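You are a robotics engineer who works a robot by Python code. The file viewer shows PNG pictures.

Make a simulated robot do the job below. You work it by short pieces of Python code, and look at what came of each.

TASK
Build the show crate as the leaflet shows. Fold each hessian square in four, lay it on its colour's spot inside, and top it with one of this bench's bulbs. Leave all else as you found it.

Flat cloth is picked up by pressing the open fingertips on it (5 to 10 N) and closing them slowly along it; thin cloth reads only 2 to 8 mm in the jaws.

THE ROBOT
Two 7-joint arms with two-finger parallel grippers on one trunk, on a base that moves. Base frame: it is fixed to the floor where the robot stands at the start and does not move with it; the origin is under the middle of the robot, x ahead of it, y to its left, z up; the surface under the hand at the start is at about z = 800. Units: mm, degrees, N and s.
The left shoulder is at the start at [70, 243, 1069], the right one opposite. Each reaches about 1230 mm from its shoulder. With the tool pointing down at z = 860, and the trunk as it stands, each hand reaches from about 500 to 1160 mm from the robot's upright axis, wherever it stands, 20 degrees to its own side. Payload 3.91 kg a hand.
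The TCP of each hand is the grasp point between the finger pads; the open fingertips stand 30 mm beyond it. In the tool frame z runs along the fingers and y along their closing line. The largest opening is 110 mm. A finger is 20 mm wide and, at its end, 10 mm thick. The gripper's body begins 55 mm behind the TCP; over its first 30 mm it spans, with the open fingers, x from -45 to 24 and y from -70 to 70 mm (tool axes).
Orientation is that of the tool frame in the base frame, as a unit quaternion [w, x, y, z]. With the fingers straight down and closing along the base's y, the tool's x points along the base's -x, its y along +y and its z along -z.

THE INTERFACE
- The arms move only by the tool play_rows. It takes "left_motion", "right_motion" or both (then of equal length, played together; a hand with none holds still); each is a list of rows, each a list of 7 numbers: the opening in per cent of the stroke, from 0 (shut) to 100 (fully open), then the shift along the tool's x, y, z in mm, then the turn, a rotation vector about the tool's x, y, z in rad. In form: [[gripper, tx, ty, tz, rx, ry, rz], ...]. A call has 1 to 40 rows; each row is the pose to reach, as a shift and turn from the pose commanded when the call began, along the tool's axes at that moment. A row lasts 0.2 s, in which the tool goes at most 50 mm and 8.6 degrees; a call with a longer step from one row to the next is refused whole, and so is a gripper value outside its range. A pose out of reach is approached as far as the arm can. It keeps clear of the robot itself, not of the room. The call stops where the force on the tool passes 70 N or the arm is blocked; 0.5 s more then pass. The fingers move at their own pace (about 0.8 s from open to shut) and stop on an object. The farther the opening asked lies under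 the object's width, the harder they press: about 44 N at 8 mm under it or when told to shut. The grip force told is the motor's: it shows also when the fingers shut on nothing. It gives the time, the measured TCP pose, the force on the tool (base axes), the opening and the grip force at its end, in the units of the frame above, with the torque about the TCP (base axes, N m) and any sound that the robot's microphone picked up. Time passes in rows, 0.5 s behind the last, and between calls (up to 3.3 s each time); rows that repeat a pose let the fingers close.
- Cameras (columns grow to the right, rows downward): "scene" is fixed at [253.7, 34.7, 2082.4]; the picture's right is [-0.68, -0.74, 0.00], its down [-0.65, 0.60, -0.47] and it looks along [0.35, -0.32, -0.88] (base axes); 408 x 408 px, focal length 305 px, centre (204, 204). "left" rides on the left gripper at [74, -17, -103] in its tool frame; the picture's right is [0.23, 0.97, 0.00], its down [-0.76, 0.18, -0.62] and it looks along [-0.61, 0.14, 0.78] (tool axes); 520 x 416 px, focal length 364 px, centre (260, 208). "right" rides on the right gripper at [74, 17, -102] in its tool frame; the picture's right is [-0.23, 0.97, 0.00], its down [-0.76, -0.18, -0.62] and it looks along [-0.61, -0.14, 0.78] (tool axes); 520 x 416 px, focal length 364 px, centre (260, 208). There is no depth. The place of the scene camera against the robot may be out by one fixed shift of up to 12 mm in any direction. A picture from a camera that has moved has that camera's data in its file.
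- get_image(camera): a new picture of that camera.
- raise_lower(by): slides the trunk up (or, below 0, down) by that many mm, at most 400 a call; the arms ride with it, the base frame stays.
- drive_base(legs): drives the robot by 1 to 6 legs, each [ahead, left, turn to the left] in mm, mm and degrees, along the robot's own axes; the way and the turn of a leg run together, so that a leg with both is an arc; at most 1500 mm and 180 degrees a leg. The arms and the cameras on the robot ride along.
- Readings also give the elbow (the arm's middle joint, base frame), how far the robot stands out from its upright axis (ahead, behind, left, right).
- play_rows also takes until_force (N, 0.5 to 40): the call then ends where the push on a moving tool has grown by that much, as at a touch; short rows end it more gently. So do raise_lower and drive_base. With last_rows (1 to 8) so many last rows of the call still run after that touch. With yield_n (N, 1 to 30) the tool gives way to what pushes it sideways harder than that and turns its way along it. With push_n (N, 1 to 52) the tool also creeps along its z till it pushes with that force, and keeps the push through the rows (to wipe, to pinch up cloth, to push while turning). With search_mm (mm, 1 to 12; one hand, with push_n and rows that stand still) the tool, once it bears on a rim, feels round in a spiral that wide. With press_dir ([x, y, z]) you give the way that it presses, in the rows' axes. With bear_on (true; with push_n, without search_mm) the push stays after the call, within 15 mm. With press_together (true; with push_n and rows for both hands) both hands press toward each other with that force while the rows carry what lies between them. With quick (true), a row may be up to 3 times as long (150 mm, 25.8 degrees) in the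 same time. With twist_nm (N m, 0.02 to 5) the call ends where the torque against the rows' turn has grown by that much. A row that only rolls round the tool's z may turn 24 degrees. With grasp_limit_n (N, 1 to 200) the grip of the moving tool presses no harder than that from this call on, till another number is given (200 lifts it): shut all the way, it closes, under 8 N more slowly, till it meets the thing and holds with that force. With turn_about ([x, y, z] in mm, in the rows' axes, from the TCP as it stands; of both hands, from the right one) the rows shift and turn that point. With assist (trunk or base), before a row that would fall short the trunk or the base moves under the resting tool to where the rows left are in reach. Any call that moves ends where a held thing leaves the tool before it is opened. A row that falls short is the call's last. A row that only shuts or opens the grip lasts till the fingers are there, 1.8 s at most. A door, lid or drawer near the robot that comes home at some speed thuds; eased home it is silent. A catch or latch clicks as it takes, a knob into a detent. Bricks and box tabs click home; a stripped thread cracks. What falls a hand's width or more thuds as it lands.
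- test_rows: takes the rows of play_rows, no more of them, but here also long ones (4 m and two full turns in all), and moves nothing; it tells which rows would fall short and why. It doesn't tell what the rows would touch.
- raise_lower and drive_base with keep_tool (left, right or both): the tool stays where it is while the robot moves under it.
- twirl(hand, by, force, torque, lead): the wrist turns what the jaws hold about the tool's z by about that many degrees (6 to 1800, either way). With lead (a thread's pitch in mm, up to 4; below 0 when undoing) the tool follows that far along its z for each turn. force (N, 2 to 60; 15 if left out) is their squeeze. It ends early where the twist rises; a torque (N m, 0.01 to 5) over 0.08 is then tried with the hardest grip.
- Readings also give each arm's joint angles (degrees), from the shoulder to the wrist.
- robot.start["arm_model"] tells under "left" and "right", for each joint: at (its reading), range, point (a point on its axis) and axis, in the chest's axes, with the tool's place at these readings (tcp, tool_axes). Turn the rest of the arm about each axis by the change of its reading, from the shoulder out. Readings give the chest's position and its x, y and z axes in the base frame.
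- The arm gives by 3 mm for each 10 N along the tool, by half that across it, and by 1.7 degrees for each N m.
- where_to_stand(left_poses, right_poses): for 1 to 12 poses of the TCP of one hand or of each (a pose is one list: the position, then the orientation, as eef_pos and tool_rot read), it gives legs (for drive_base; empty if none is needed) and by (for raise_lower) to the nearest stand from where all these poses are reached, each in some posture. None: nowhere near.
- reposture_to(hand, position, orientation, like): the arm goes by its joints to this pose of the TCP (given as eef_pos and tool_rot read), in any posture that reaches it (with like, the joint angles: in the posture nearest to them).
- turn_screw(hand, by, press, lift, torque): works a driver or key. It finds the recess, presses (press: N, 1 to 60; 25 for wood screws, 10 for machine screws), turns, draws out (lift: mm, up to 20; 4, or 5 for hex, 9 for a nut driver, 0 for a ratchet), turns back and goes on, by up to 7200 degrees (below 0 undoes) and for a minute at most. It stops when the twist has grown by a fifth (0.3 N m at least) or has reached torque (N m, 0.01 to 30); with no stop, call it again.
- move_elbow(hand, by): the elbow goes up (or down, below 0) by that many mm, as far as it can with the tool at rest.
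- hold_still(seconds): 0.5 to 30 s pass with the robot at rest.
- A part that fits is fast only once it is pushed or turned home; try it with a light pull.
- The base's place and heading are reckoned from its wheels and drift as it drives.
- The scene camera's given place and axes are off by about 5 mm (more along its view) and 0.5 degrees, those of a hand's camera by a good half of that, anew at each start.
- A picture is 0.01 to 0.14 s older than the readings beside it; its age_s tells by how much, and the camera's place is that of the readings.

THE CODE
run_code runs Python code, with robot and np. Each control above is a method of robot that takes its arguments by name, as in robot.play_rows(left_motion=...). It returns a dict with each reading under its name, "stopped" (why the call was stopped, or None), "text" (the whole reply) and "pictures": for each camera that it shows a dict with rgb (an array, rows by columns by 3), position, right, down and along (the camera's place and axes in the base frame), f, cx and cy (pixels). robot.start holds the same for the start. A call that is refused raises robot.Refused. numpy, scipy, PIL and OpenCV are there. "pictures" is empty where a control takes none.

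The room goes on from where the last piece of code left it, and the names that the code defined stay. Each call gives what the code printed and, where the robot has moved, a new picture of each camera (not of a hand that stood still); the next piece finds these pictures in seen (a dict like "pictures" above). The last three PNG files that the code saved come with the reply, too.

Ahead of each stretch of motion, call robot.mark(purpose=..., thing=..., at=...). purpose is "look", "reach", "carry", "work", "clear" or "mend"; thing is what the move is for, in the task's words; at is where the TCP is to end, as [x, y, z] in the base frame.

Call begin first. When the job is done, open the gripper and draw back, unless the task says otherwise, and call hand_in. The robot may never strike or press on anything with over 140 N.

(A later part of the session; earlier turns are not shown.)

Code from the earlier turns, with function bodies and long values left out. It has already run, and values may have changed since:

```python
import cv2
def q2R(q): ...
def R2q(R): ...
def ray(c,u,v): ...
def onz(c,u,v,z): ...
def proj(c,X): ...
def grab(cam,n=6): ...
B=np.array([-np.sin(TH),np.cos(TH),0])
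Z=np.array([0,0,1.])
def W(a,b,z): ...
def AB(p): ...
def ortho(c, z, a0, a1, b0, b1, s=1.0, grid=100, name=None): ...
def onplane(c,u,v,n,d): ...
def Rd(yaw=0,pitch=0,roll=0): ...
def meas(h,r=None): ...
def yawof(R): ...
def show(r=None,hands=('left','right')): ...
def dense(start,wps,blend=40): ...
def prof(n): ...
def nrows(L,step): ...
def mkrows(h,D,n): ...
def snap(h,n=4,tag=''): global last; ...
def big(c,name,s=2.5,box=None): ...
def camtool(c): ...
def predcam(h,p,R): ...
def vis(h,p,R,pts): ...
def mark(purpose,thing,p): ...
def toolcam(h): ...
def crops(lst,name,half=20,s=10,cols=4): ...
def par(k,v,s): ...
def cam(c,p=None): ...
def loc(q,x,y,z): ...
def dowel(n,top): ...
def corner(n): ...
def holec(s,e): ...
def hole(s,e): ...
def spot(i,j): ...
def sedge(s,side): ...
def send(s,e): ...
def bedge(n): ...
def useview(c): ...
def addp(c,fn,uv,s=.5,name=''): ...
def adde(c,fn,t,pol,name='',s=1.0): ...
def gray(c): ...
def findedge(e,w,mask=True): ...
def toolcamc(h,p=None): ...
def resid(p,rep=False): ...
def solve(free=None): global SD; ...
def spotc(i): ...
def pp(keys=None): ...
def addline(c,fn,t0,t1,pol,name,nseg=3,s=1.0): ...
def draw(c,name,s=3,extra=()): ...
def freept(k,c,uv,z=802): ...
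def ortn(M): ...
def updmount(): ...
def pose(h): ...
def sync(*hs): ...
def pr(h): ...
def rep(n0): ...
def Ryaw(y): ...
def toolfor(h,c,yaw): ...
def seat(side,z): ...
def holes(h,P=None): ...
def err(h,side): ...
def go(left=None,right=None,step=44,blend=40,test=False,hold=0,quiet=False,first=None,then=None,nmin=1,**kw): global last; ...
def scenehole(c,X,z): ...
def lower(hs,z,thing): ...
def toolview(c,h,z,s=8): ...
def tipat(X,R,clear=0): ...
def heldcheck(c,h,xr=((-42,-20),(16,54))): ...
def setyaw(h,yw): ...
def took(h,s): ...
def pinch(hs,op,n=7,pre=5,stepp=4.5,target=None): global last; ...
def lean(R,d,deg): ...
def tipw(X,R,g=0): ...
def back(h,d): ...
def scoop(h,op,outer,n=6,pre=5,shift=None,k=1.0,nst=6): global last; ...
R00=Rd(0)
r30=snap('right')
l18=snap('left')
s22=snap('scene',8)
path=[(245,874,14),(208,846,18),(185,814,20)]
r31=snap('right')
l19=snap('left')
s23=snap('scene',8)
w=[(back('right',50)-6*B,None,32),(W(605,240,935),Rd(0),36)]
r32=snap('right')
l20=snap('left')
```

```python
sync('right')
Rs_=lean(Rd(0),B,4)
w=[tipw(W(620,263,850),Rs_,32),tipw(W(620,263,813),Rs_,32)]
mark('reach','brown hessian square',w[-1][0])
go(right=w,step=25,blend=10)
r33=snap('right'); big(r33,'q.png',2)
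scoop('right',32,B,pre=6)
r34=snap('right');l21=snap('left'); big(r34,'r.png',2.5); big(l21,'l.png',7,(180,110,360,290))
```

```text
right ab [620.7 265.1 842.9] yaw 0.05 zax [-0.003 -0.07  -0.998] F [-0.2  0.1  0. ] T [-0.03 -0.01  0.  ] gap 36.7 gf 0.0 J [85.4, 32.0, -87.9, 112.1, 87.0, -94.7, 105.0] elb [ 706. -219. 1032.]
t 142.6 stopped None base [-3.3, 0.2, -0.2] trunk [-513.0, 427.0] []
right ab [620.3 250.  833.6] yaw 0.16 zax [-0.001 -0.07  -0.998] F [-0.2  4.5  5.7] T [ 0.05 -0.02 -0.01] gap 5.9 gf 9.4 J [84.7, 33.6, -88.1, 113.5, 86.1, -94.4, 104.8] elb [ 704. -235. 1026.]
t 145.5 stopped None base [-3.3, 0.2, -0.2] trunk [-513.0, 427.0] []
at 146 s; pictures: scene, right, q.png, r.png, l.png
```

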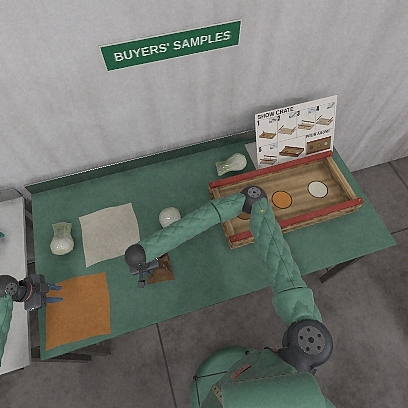

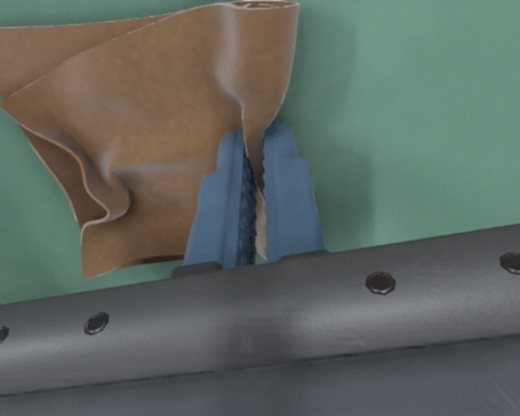

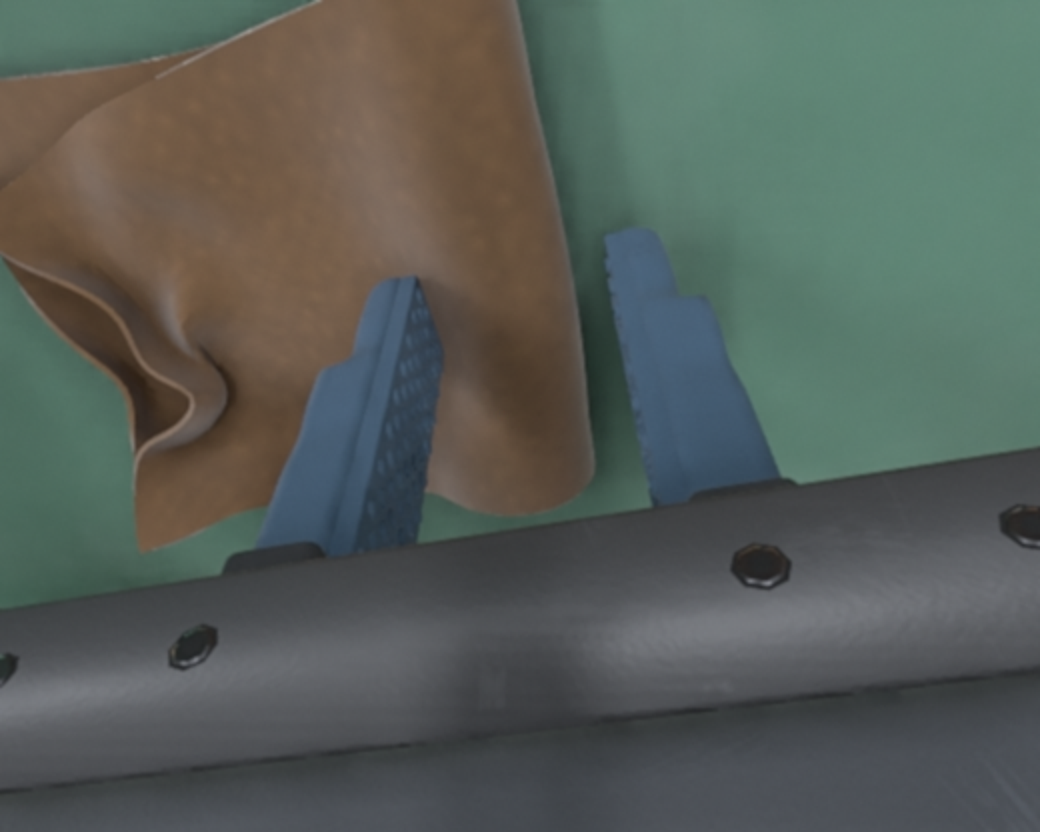

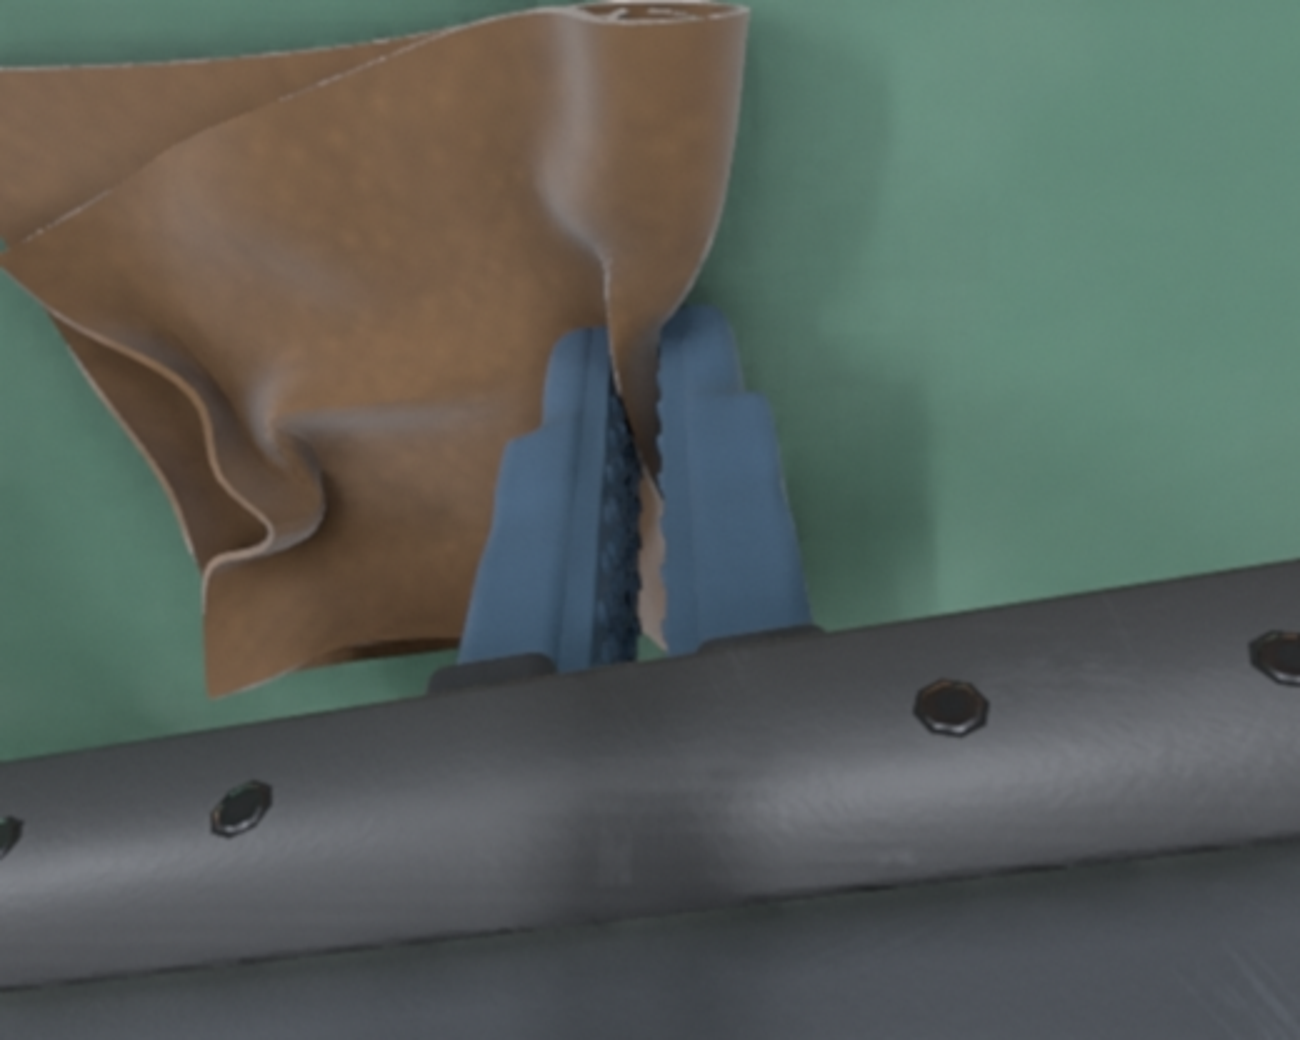

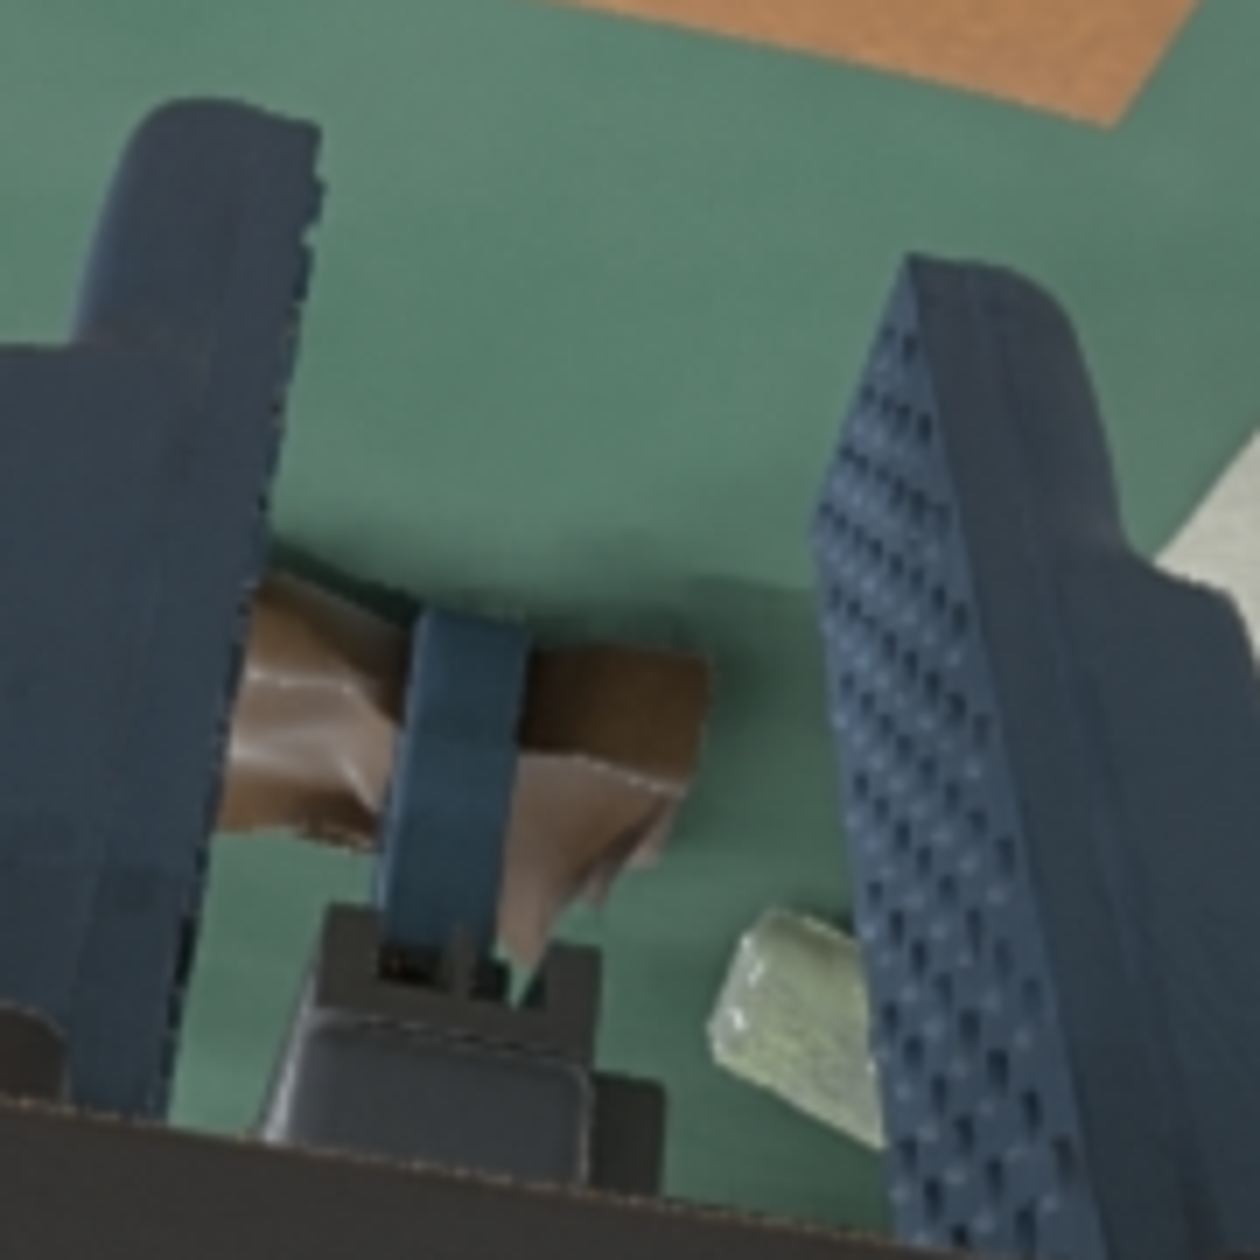

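```python
w=[tipw(W(620,246,840),Rd(0)),tipw(W(620,215,920),Rd(0))]
mark('carry','brown hessian square',tipw(W(771,-210,824),lean(Rd(0),B,15))[0])
go(right=w,step=22,blend=15,first={'right':0})
r35=snap('right');l22=snap('left'); s25=snap('scene',8); big(s25,'s.png',8,(110,220,220,320)); big(r35,'r.png',2.5); big(l22,'l.png',7,(180,130,360,310))
```

```text
right ab [619.6 213.3 948.1] yaw -0.29 zax [ 0.    -0.002 -1.   ] F [-0.2  0.  -0.1] T [-0.01 -0.03  0.  ] gap 3.5 gf 43.9 J [90.3, 38.4, -81.5, 117.9, 93.8, -97.5, 105.0] elb [ 700. -280. 1077.]
t 148.1 stopped None base [-3.3, 0.2, -0.2] trunk [-513.0, 427.0] []
at 150 s; pictures: scene, right, s.png, r.png, l.png
```

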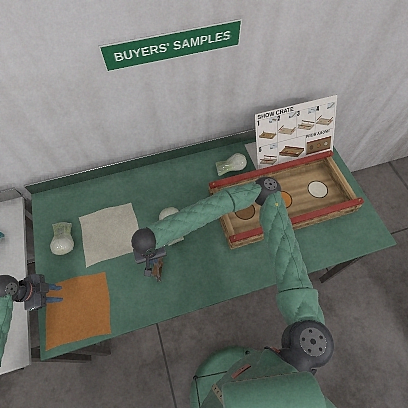

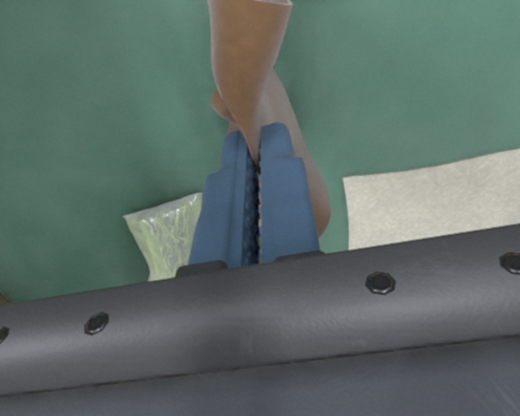

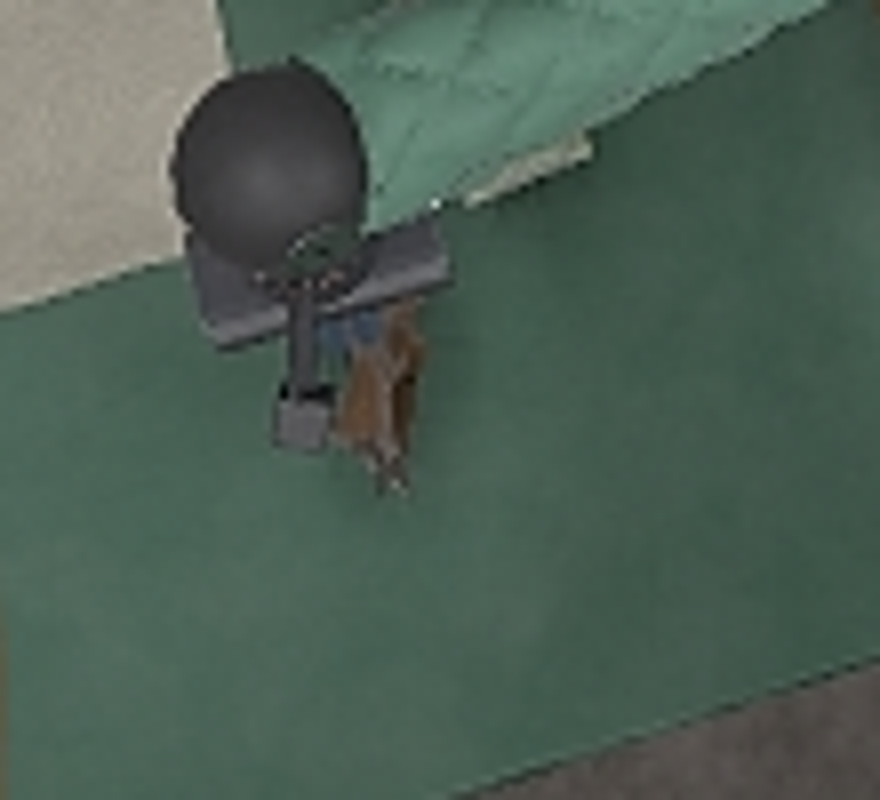

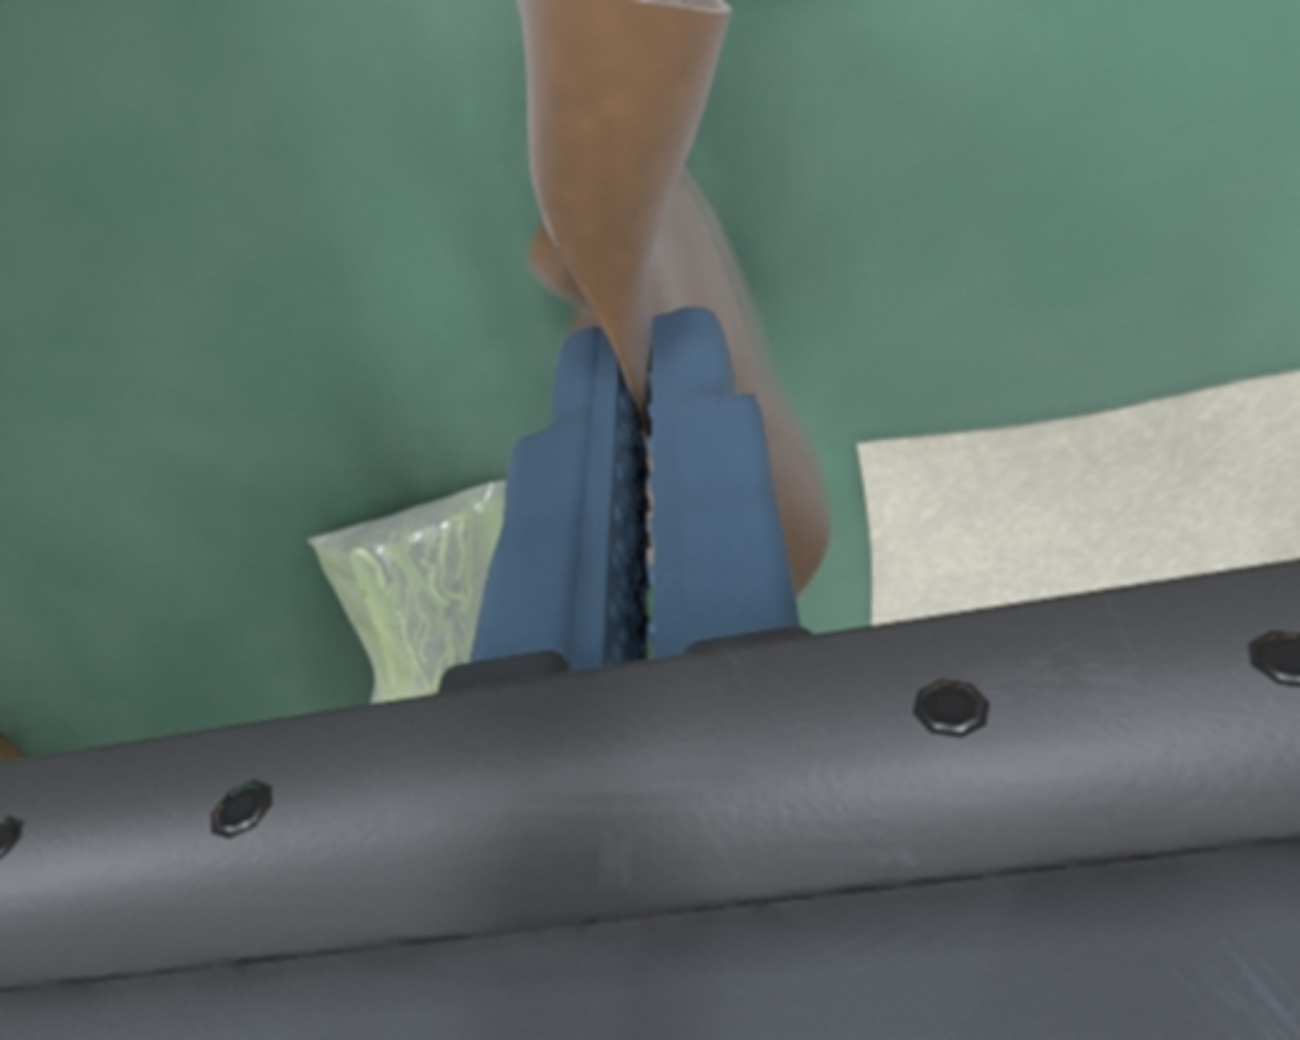

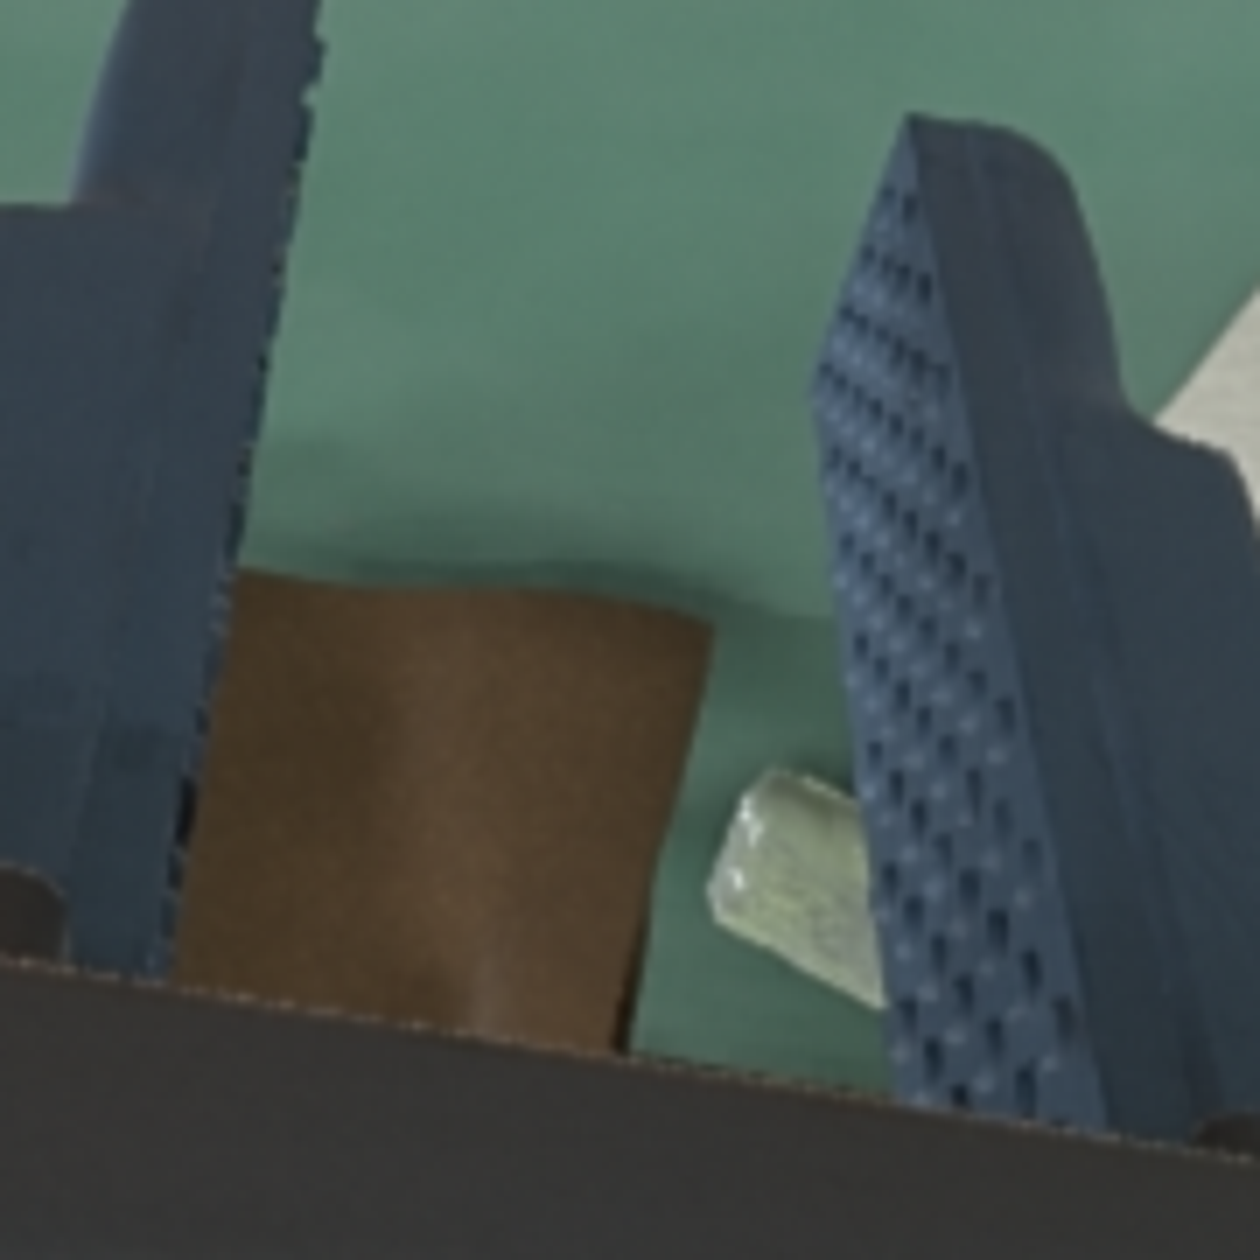

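```python
def laypath(bs,a=771,R=None,dg=18):
    R=Rd(0) if R is None else R; e=bs+39
    return [tipw(W(a,e-138,937),R),tipw(W(a,e-106,912),lean(R,B,4)),tipw(W(a,e-52,868),lean(R,B,dg*.6)),tipw(W(a,e,823),lean(R,B,dg))]
lp=laypath(-242.5)
w=[tipw(W(640,170,1025),Rd(0)),tipw(W(771,-300,1025),Rd(0)),lp[0]]
t=go(right=w+lp[1:],test=True)
if 'every row' in t['text']:
    go(right=w,step=36,blend=30)
    go(right=lp[1:],step=18,blend=18)
    r36=snap('right'); s26=snap('scene',8); ortho(cam(s26),815,600,950,-560,-80,3,grid=50,name='o.png'); big(r36,'r.png',2.5)
```

```text
22 rows: every row is in reach
right ab [ 767.3 -344.2  964.5] yaw -0.29 zax [ 0.  0. -1.] F [-0.1  0.4 -0.2] T [-0.05 -0.    0.  ] gap 3.5 gf 44.0 J [84.7, 93.7, -74.5, 115.3, 94.5, -98.8, 47.3] elb [ 396. -681. 1078.]
t 155.4 stopped None base [-3.3, 0.2, -0.2] trunk [-513.0, 427.0] []
right ab [ 768.1 -196.3  849.5] yaw -0.30 zax [ 0.003 -0.307 -0.952] F [-0.5  0.3  0.8] T [-0.01 -0.04  0.02] gap 3.5 gf 43.9 J [81.1, 76.0, -83.7, 118.5, 79.5, -105.1, 66.9] elb [ 534. -587. 1048.]
t 158.4 stopped None base [-3.3, 0.2, -0.2] trunk [-513.0, 427.0] []
at 158 s; pictures: scene, right, o.png, r.png
```

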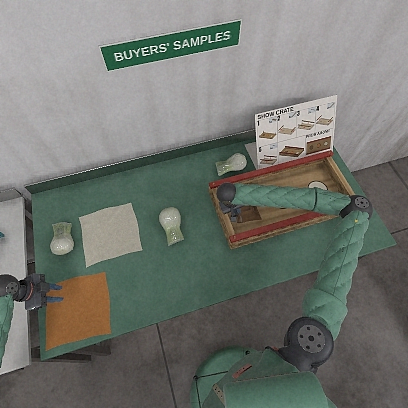

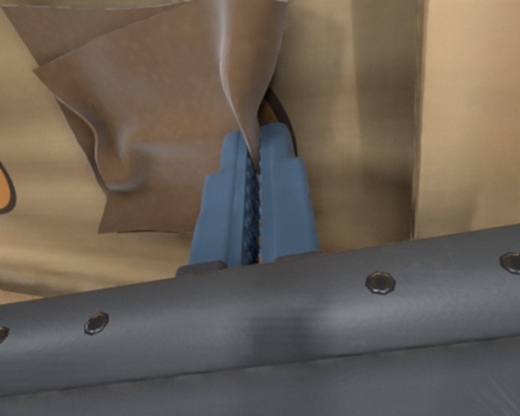

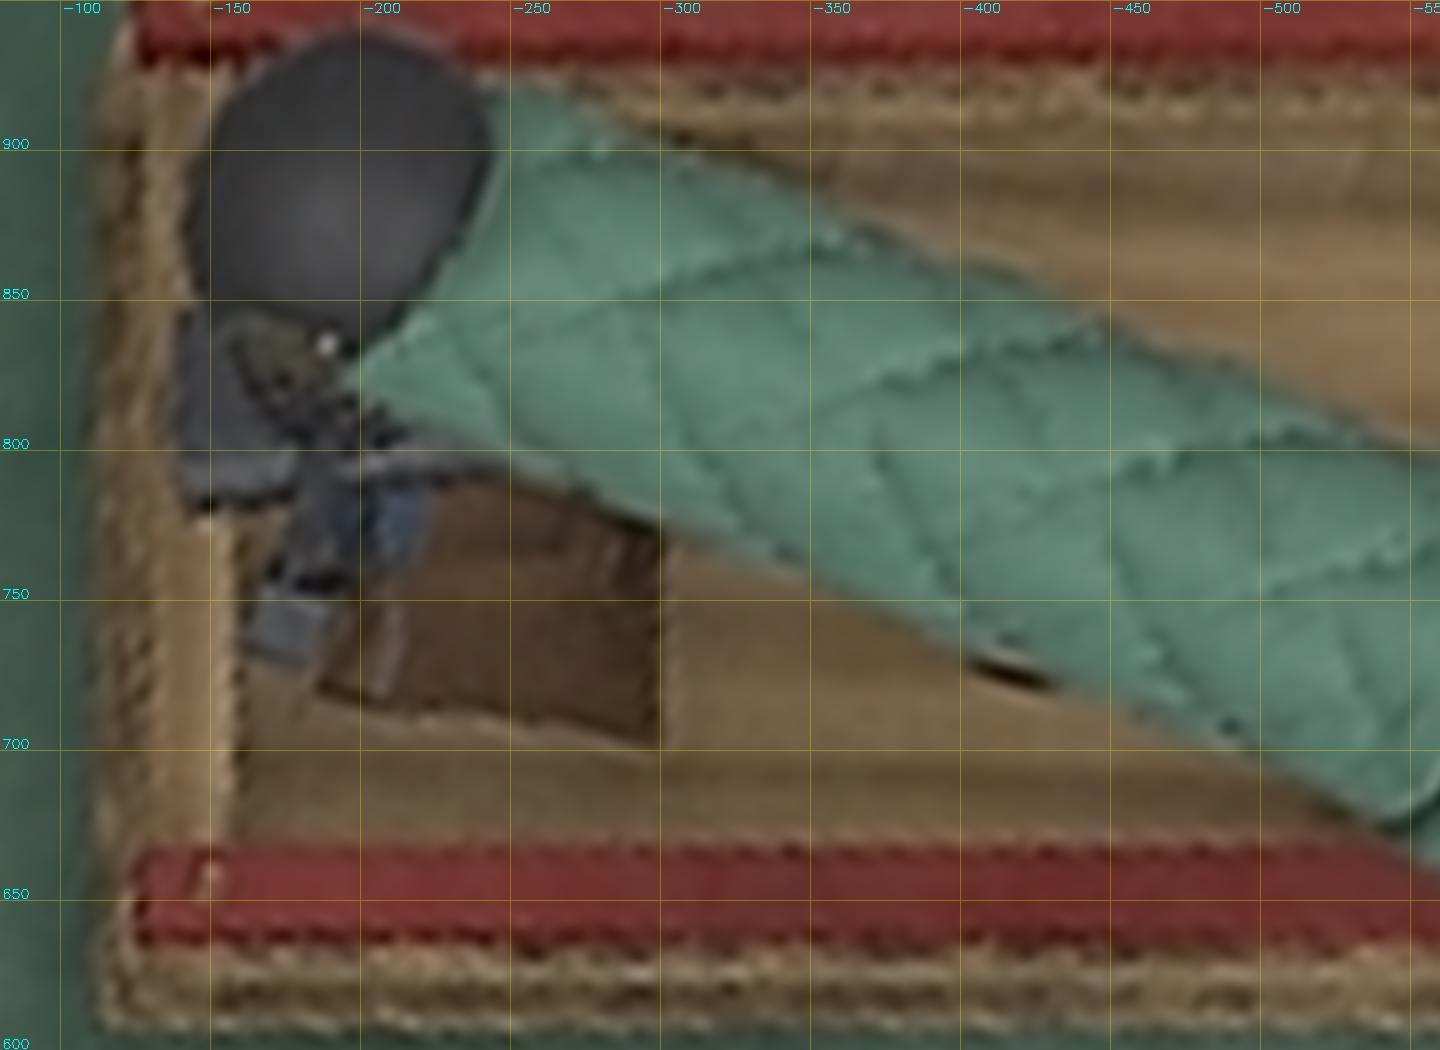

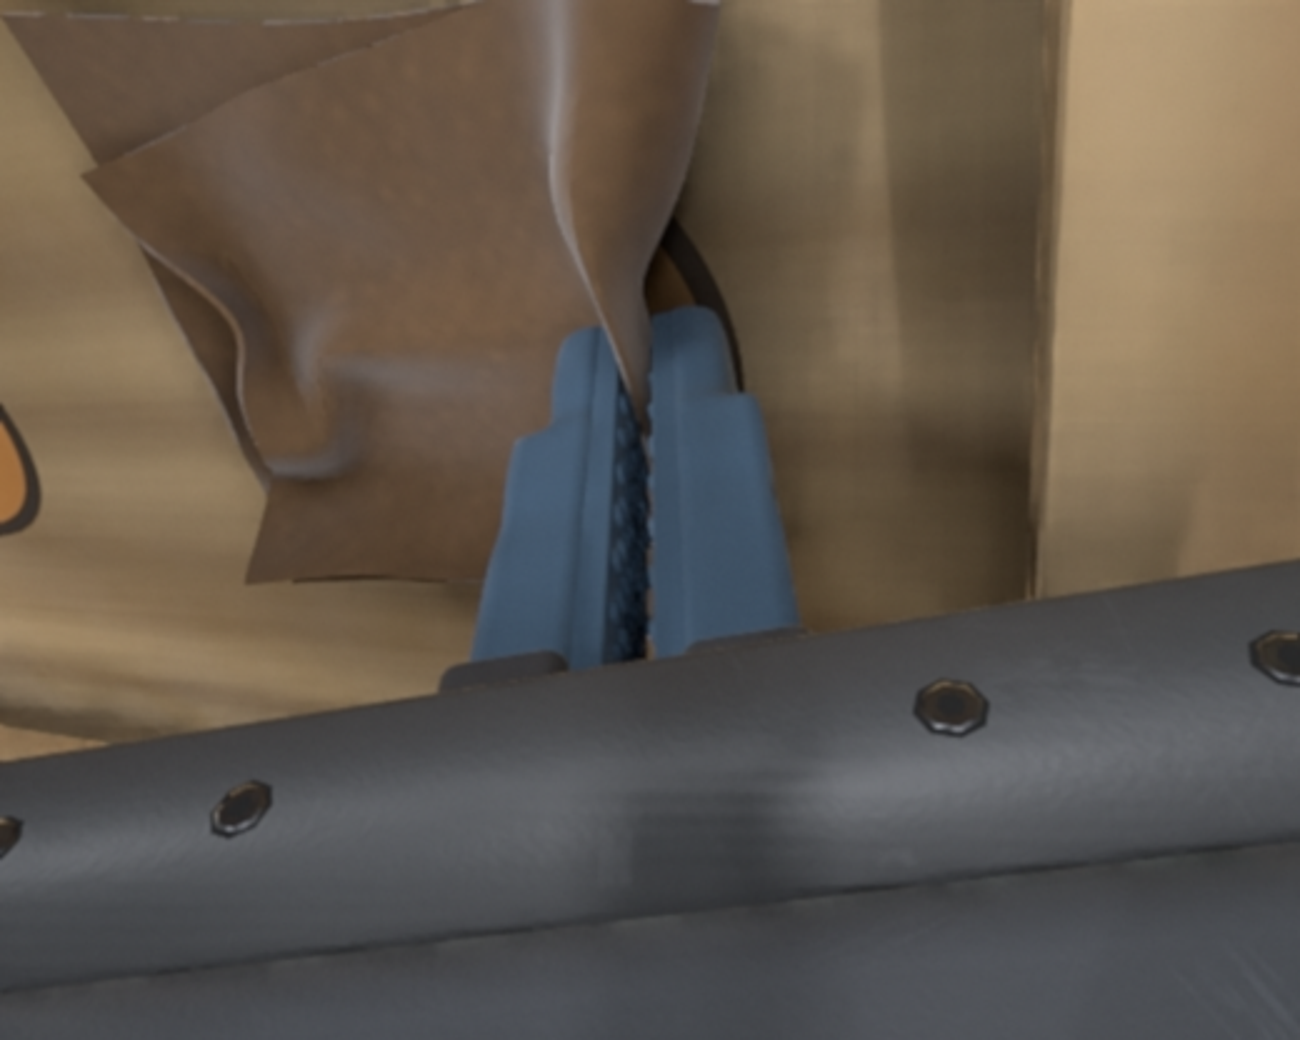

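```python
sync('right')
w=[(back('right',55)+4*B,None,50),(W(740,-200,975),Rd(20),70)]
mark('clear','brown hessian square',w[-1][0])
go(right=w,first={'right':24},step=32,blend=20)
r37=snap('right'); s27=snap('scene',8); ortho(cam(r37),817,680,860,-340,-150,6,grid=20,name='o.png'); big(r37,'r.png',2.5)
```

```text
right ab [ 740.3 -199.9  974.9] yaw 19.84 zax [-0.002  0.004 -1.   ] F [-0.4  0.2  0.2] T [-0.02 -0.03 -0.01] gap 76.8 gf 0.0 J [88.6, 82.7, -76.2, 121.3, 96.2, -100.3, 44.3] elb [ 486. -628. 1074.]
t 161.2 stopped None base [-3.3, 0.2, -0.2] trunk [-513.0, 427.0] []
at 161 s; pictures: scene, right, o.png, r.png
```

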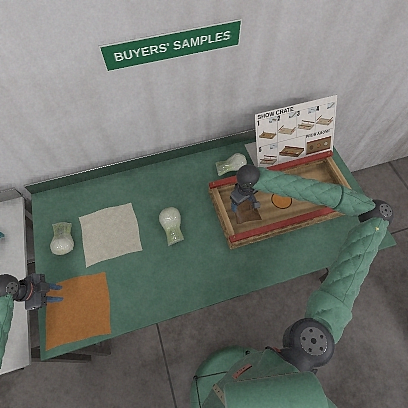

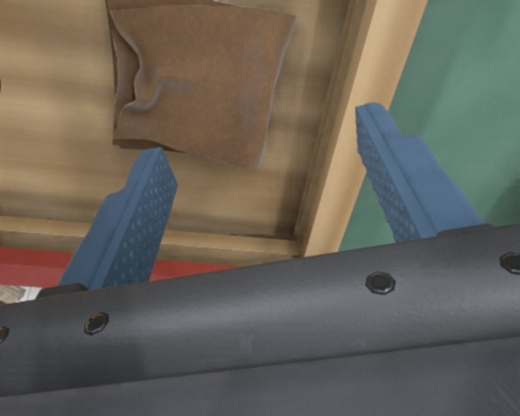

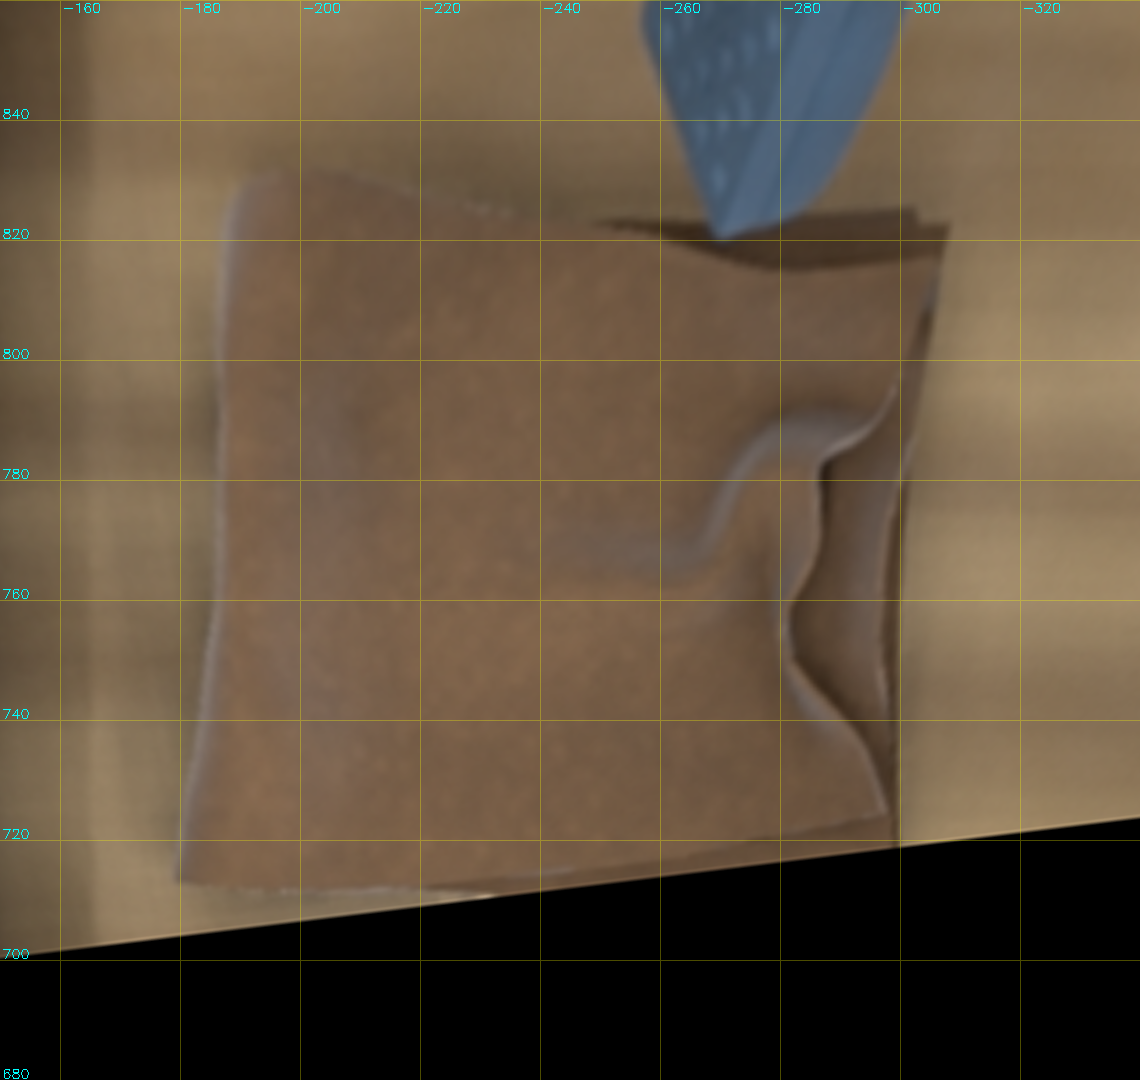

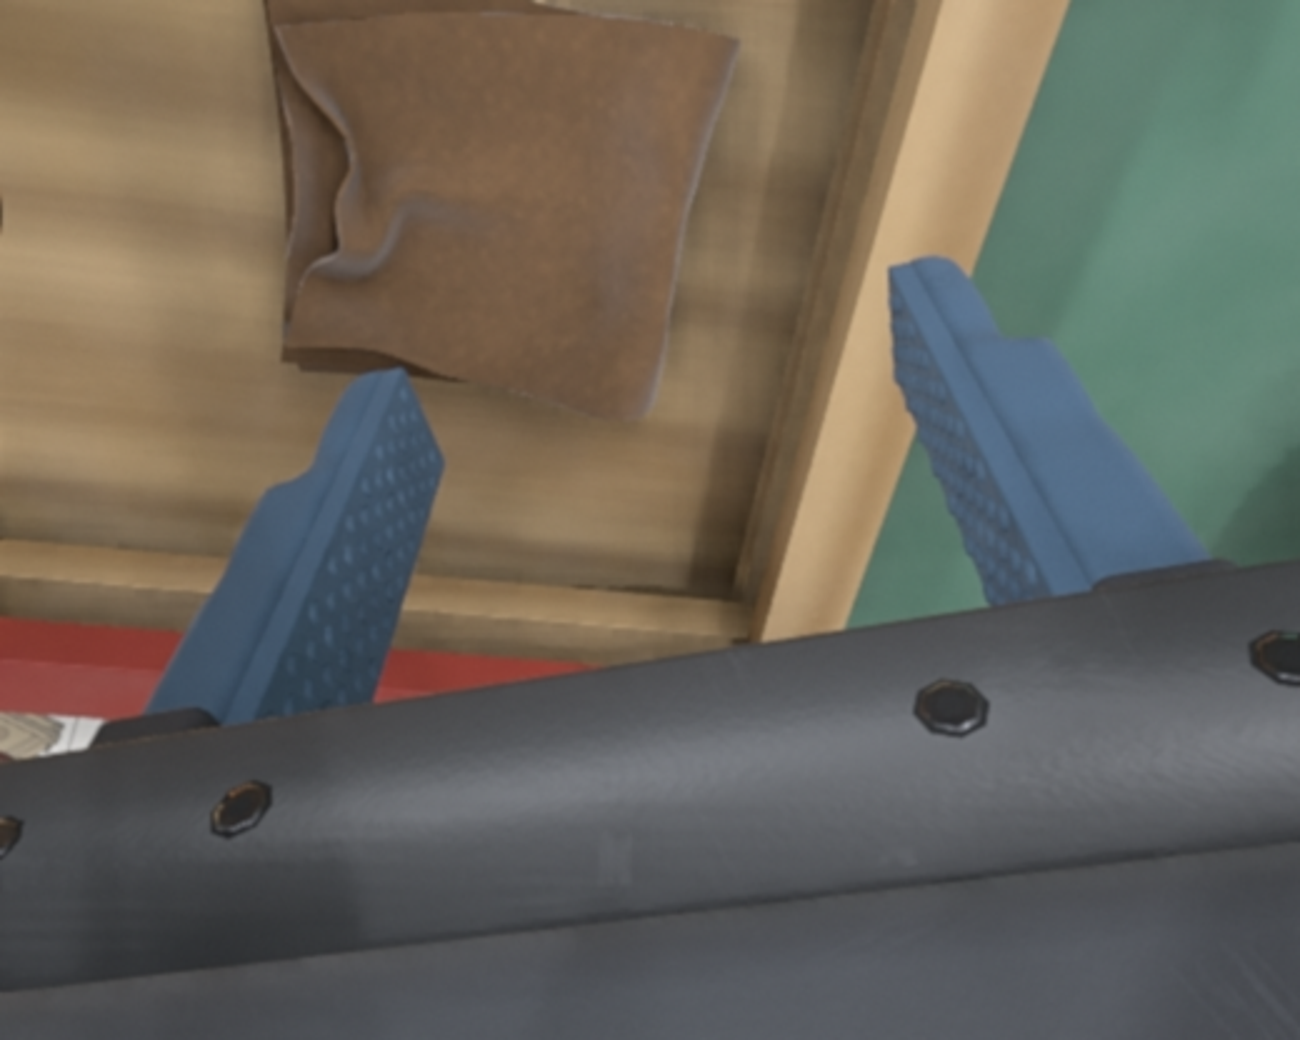

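```python
def outline(c,z,a0,a1,b0,b1,seed,s=2.0,thr=None):
    im=ortho(cam(c),z,a0,a1,b0,b1,s,grid=0).astype(float)
    k=im[...,0]-im[...,1]; i,j=int((a1-seed[0])*s),int((b1-seed[1])*s)
    fg=np.median(k[i-8:i+8,j-8:j+8]); bg=np.percentile(k,12); m=(k>(fg+bg)/2).astype(np.uint8)
    n,lab=cv2.connectedComponents(m); m=(lab==lab[i,j]); 
    ii,jj=np.nonzero(m); return np.stack([a1-ii/s,b1-jj/s],1)
for nm,box,seed in(('orange',(418,712,418,708),(560,560)),('white',(705,1000,235,530),(850,385))):
    Q=outline(s27,801,*box,seed); c=Q.mean(0); print(nm,'centre',c.round(1),'area',len(Q)/4)
    print(' corners',[Q[np.argmax(Q@np.array(d))].round() for d in((1,1),(1,-1),(-1,-1),(-1,1))])
    for db in(-110,-80,-40,0,40,80,110):
        q=Q[abs(Q[:,1]-c[1]-db)<4]; print('  b',round(c[1]+db),'a',q[:,0].min(),q[:,0].max(),(q[:,0].min()+q[:,0].max())/2)
ortho(cam(s27),801,400,1020,100,720,2,grid=50,name='q.png');
```

```text
orange centre [559.4 557. ] area 59414.5
 corners [array([664., 677.]), array([678., 436.]), array([430., 449.]), array([444., 694.])]
  b 447 a 428.0 679.5 553.75
  b 477 a 432.0 681.5 556.75
  b 517 a 438.0 688.0 563.0
  b 557 a 439.0 693.0 566.0
  b 597 a 441.5 691.5 566.5
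  b 637 a 445.0 689.0 567.0
  b 667 a 443.0 673.0 558.0
white centre [853.6 381.6] area 62496.0
 corners [array([972., 506.]), array([976., 264.]), array([728., 260.]), array([723., 504.])]
  b 272 a 725.5 978.0 851.75
  b 302 a 729.5 977.0 853.25
  b 342 a 730.0 980.5 855.25
  b 382 a 728.5 983.5 856.0
  b 422 a 730.0 981.0 855.5
  b 462 a 728.5 976.0 852.25
  b 492 a 723.0 974.0 848.5
at 161 s; pictures: q.png
```

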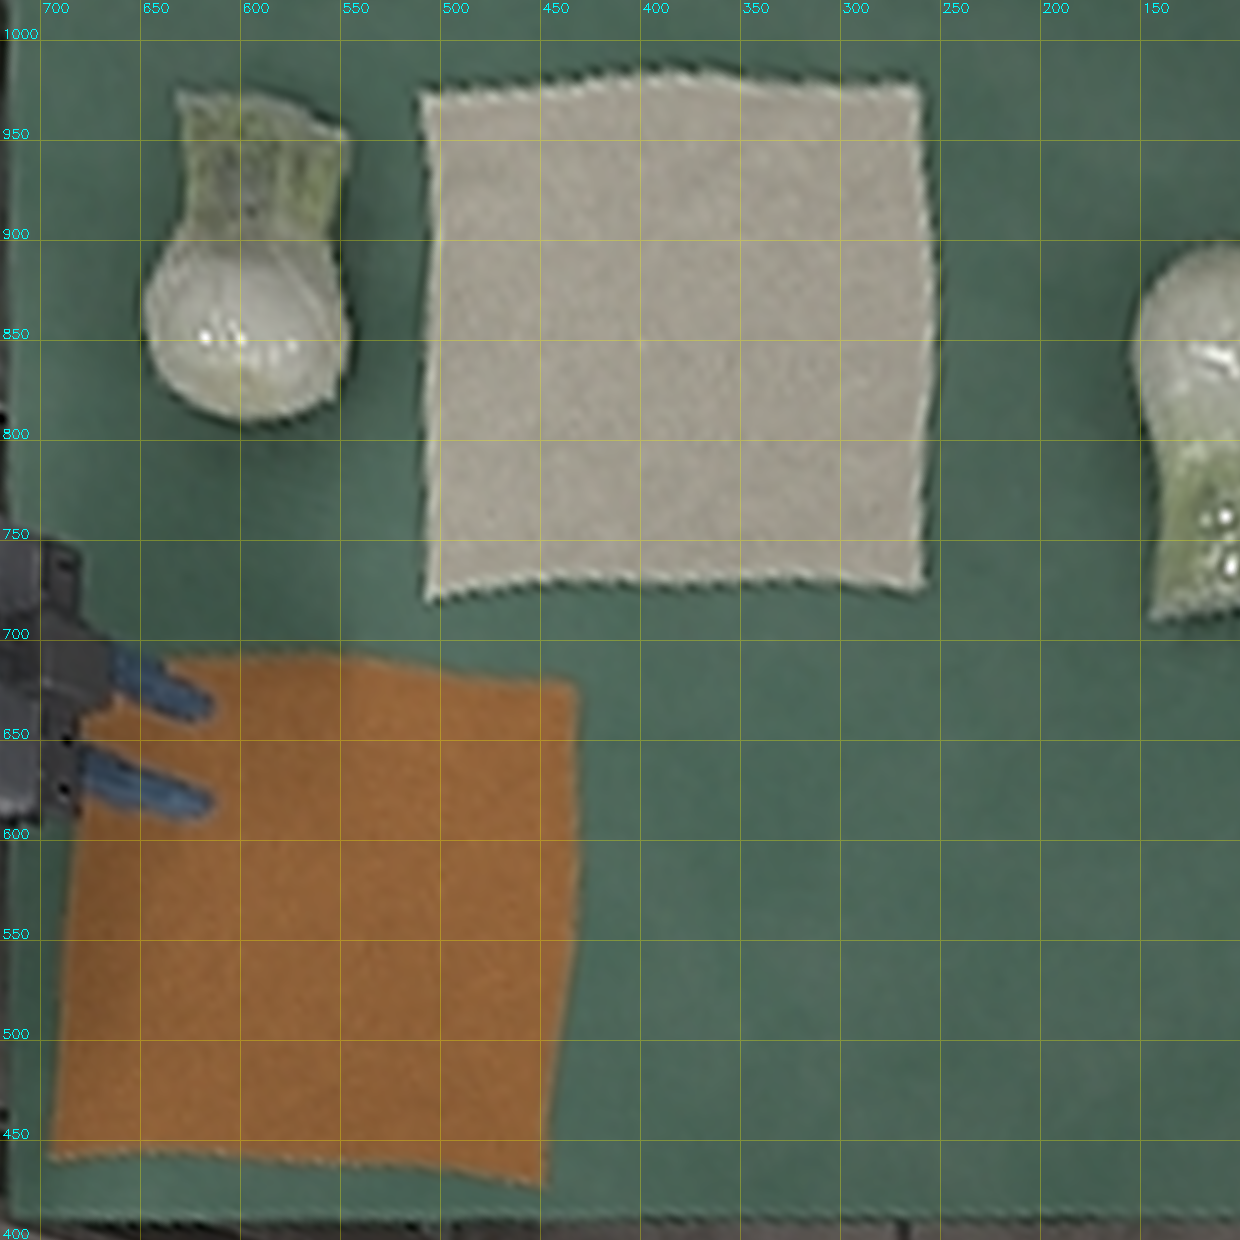

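```python
def pinch2(tl,tr,yaw,thing,wl0=(),wr0=(),op=30):
    sync()
    Rl,Rr=Rd(yaw-180),Rd(yaw)
    wl=list(wl0)+[(tl+Z*55,Rl,op),(tl,Rl,op)]; wr=list(wr0)+[(tr+Z*55,Rr,op),(tr,Rr,op)]
    t=go(left=wl,right=wr,blend=25,test=True)
    if 'every row' not in t['text']: return
    mark('reach',thing,tr-Z*5)
    go(left=wl,right=wr,blend=25)
    return pinch(('left','right'),op,n=7,stepp=5,target={'left':tl,'right':tr})
pinch2(W(566,640,836),W(556.5,480,836),86.7,'orange hessian square',wr0=[(W(620,200,975),Rd(70),30)])
l23=snap('left');r38=snap('right'); big(r38,'r.png',6,(180,0,320,180)); big(l23,'l.png',6,(210,10,350,190))
```

```text
20 rows: every row is in reach
left ab [565.5 641.8 835.5] yaw -93.15 zax [ 0.002 -0.004 -1.   ] F [0.1 0.  0.1] T [-0.    0.01  0.  ] gap 32.8 gf 0.0 J [93.6, 56.2, -98.2, 102.4, 90.4, -83.9, -72.2] elb [  79.  779. 1083.]
right ab [556.4 479.2 832.6] yaw 86.44 zax [ 0.002 -0.004 -1.   ] F [-0.5  0.3  0. ] T [-0.03 -0.06 -0.01] gap 33.1 gf 0.1 J [84.5, 9.6, -87.5, 93.8, 84.0, -92.0, 22.6] elb [ 675.  -12. 1018.]
t 166.3 stopped None base [-3.3, 0.2, -0.2] trunk [-513.0, 427.0] []
left ab [566.2 639.6 831.5] yaw -93.25 zax [ 0.002 -0.004 -1.   ] F [ 0.8 -0.7  6.4] T [-0.08 -0.04 -0.01] gap 2.0 gf 44.2 J [93.1, 56.0, -98.1, 102.3, 90.1, -83.7, -72.2] elb [  81.  777. 1081.]
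right ab [557.  480.  831.7] yaw 86.59 zax [ 0.002 -0.008 -1.   ] F [-0.4 -0.5  6.3] T [-0.01 -0.04 -0.02] gap 2.0 gf 43.8 J [84.3, 9.4, -87.5, 93.3, 84.0, -92.1, 22.1] elb [ 674.  -10. 1016.]
t 170.1 stopped None base [-3.3, 0.2, -0.2] trunk [-513.0, 427.0] []
at 170 s; pictures: scene, right, left, r.png, l.png
```

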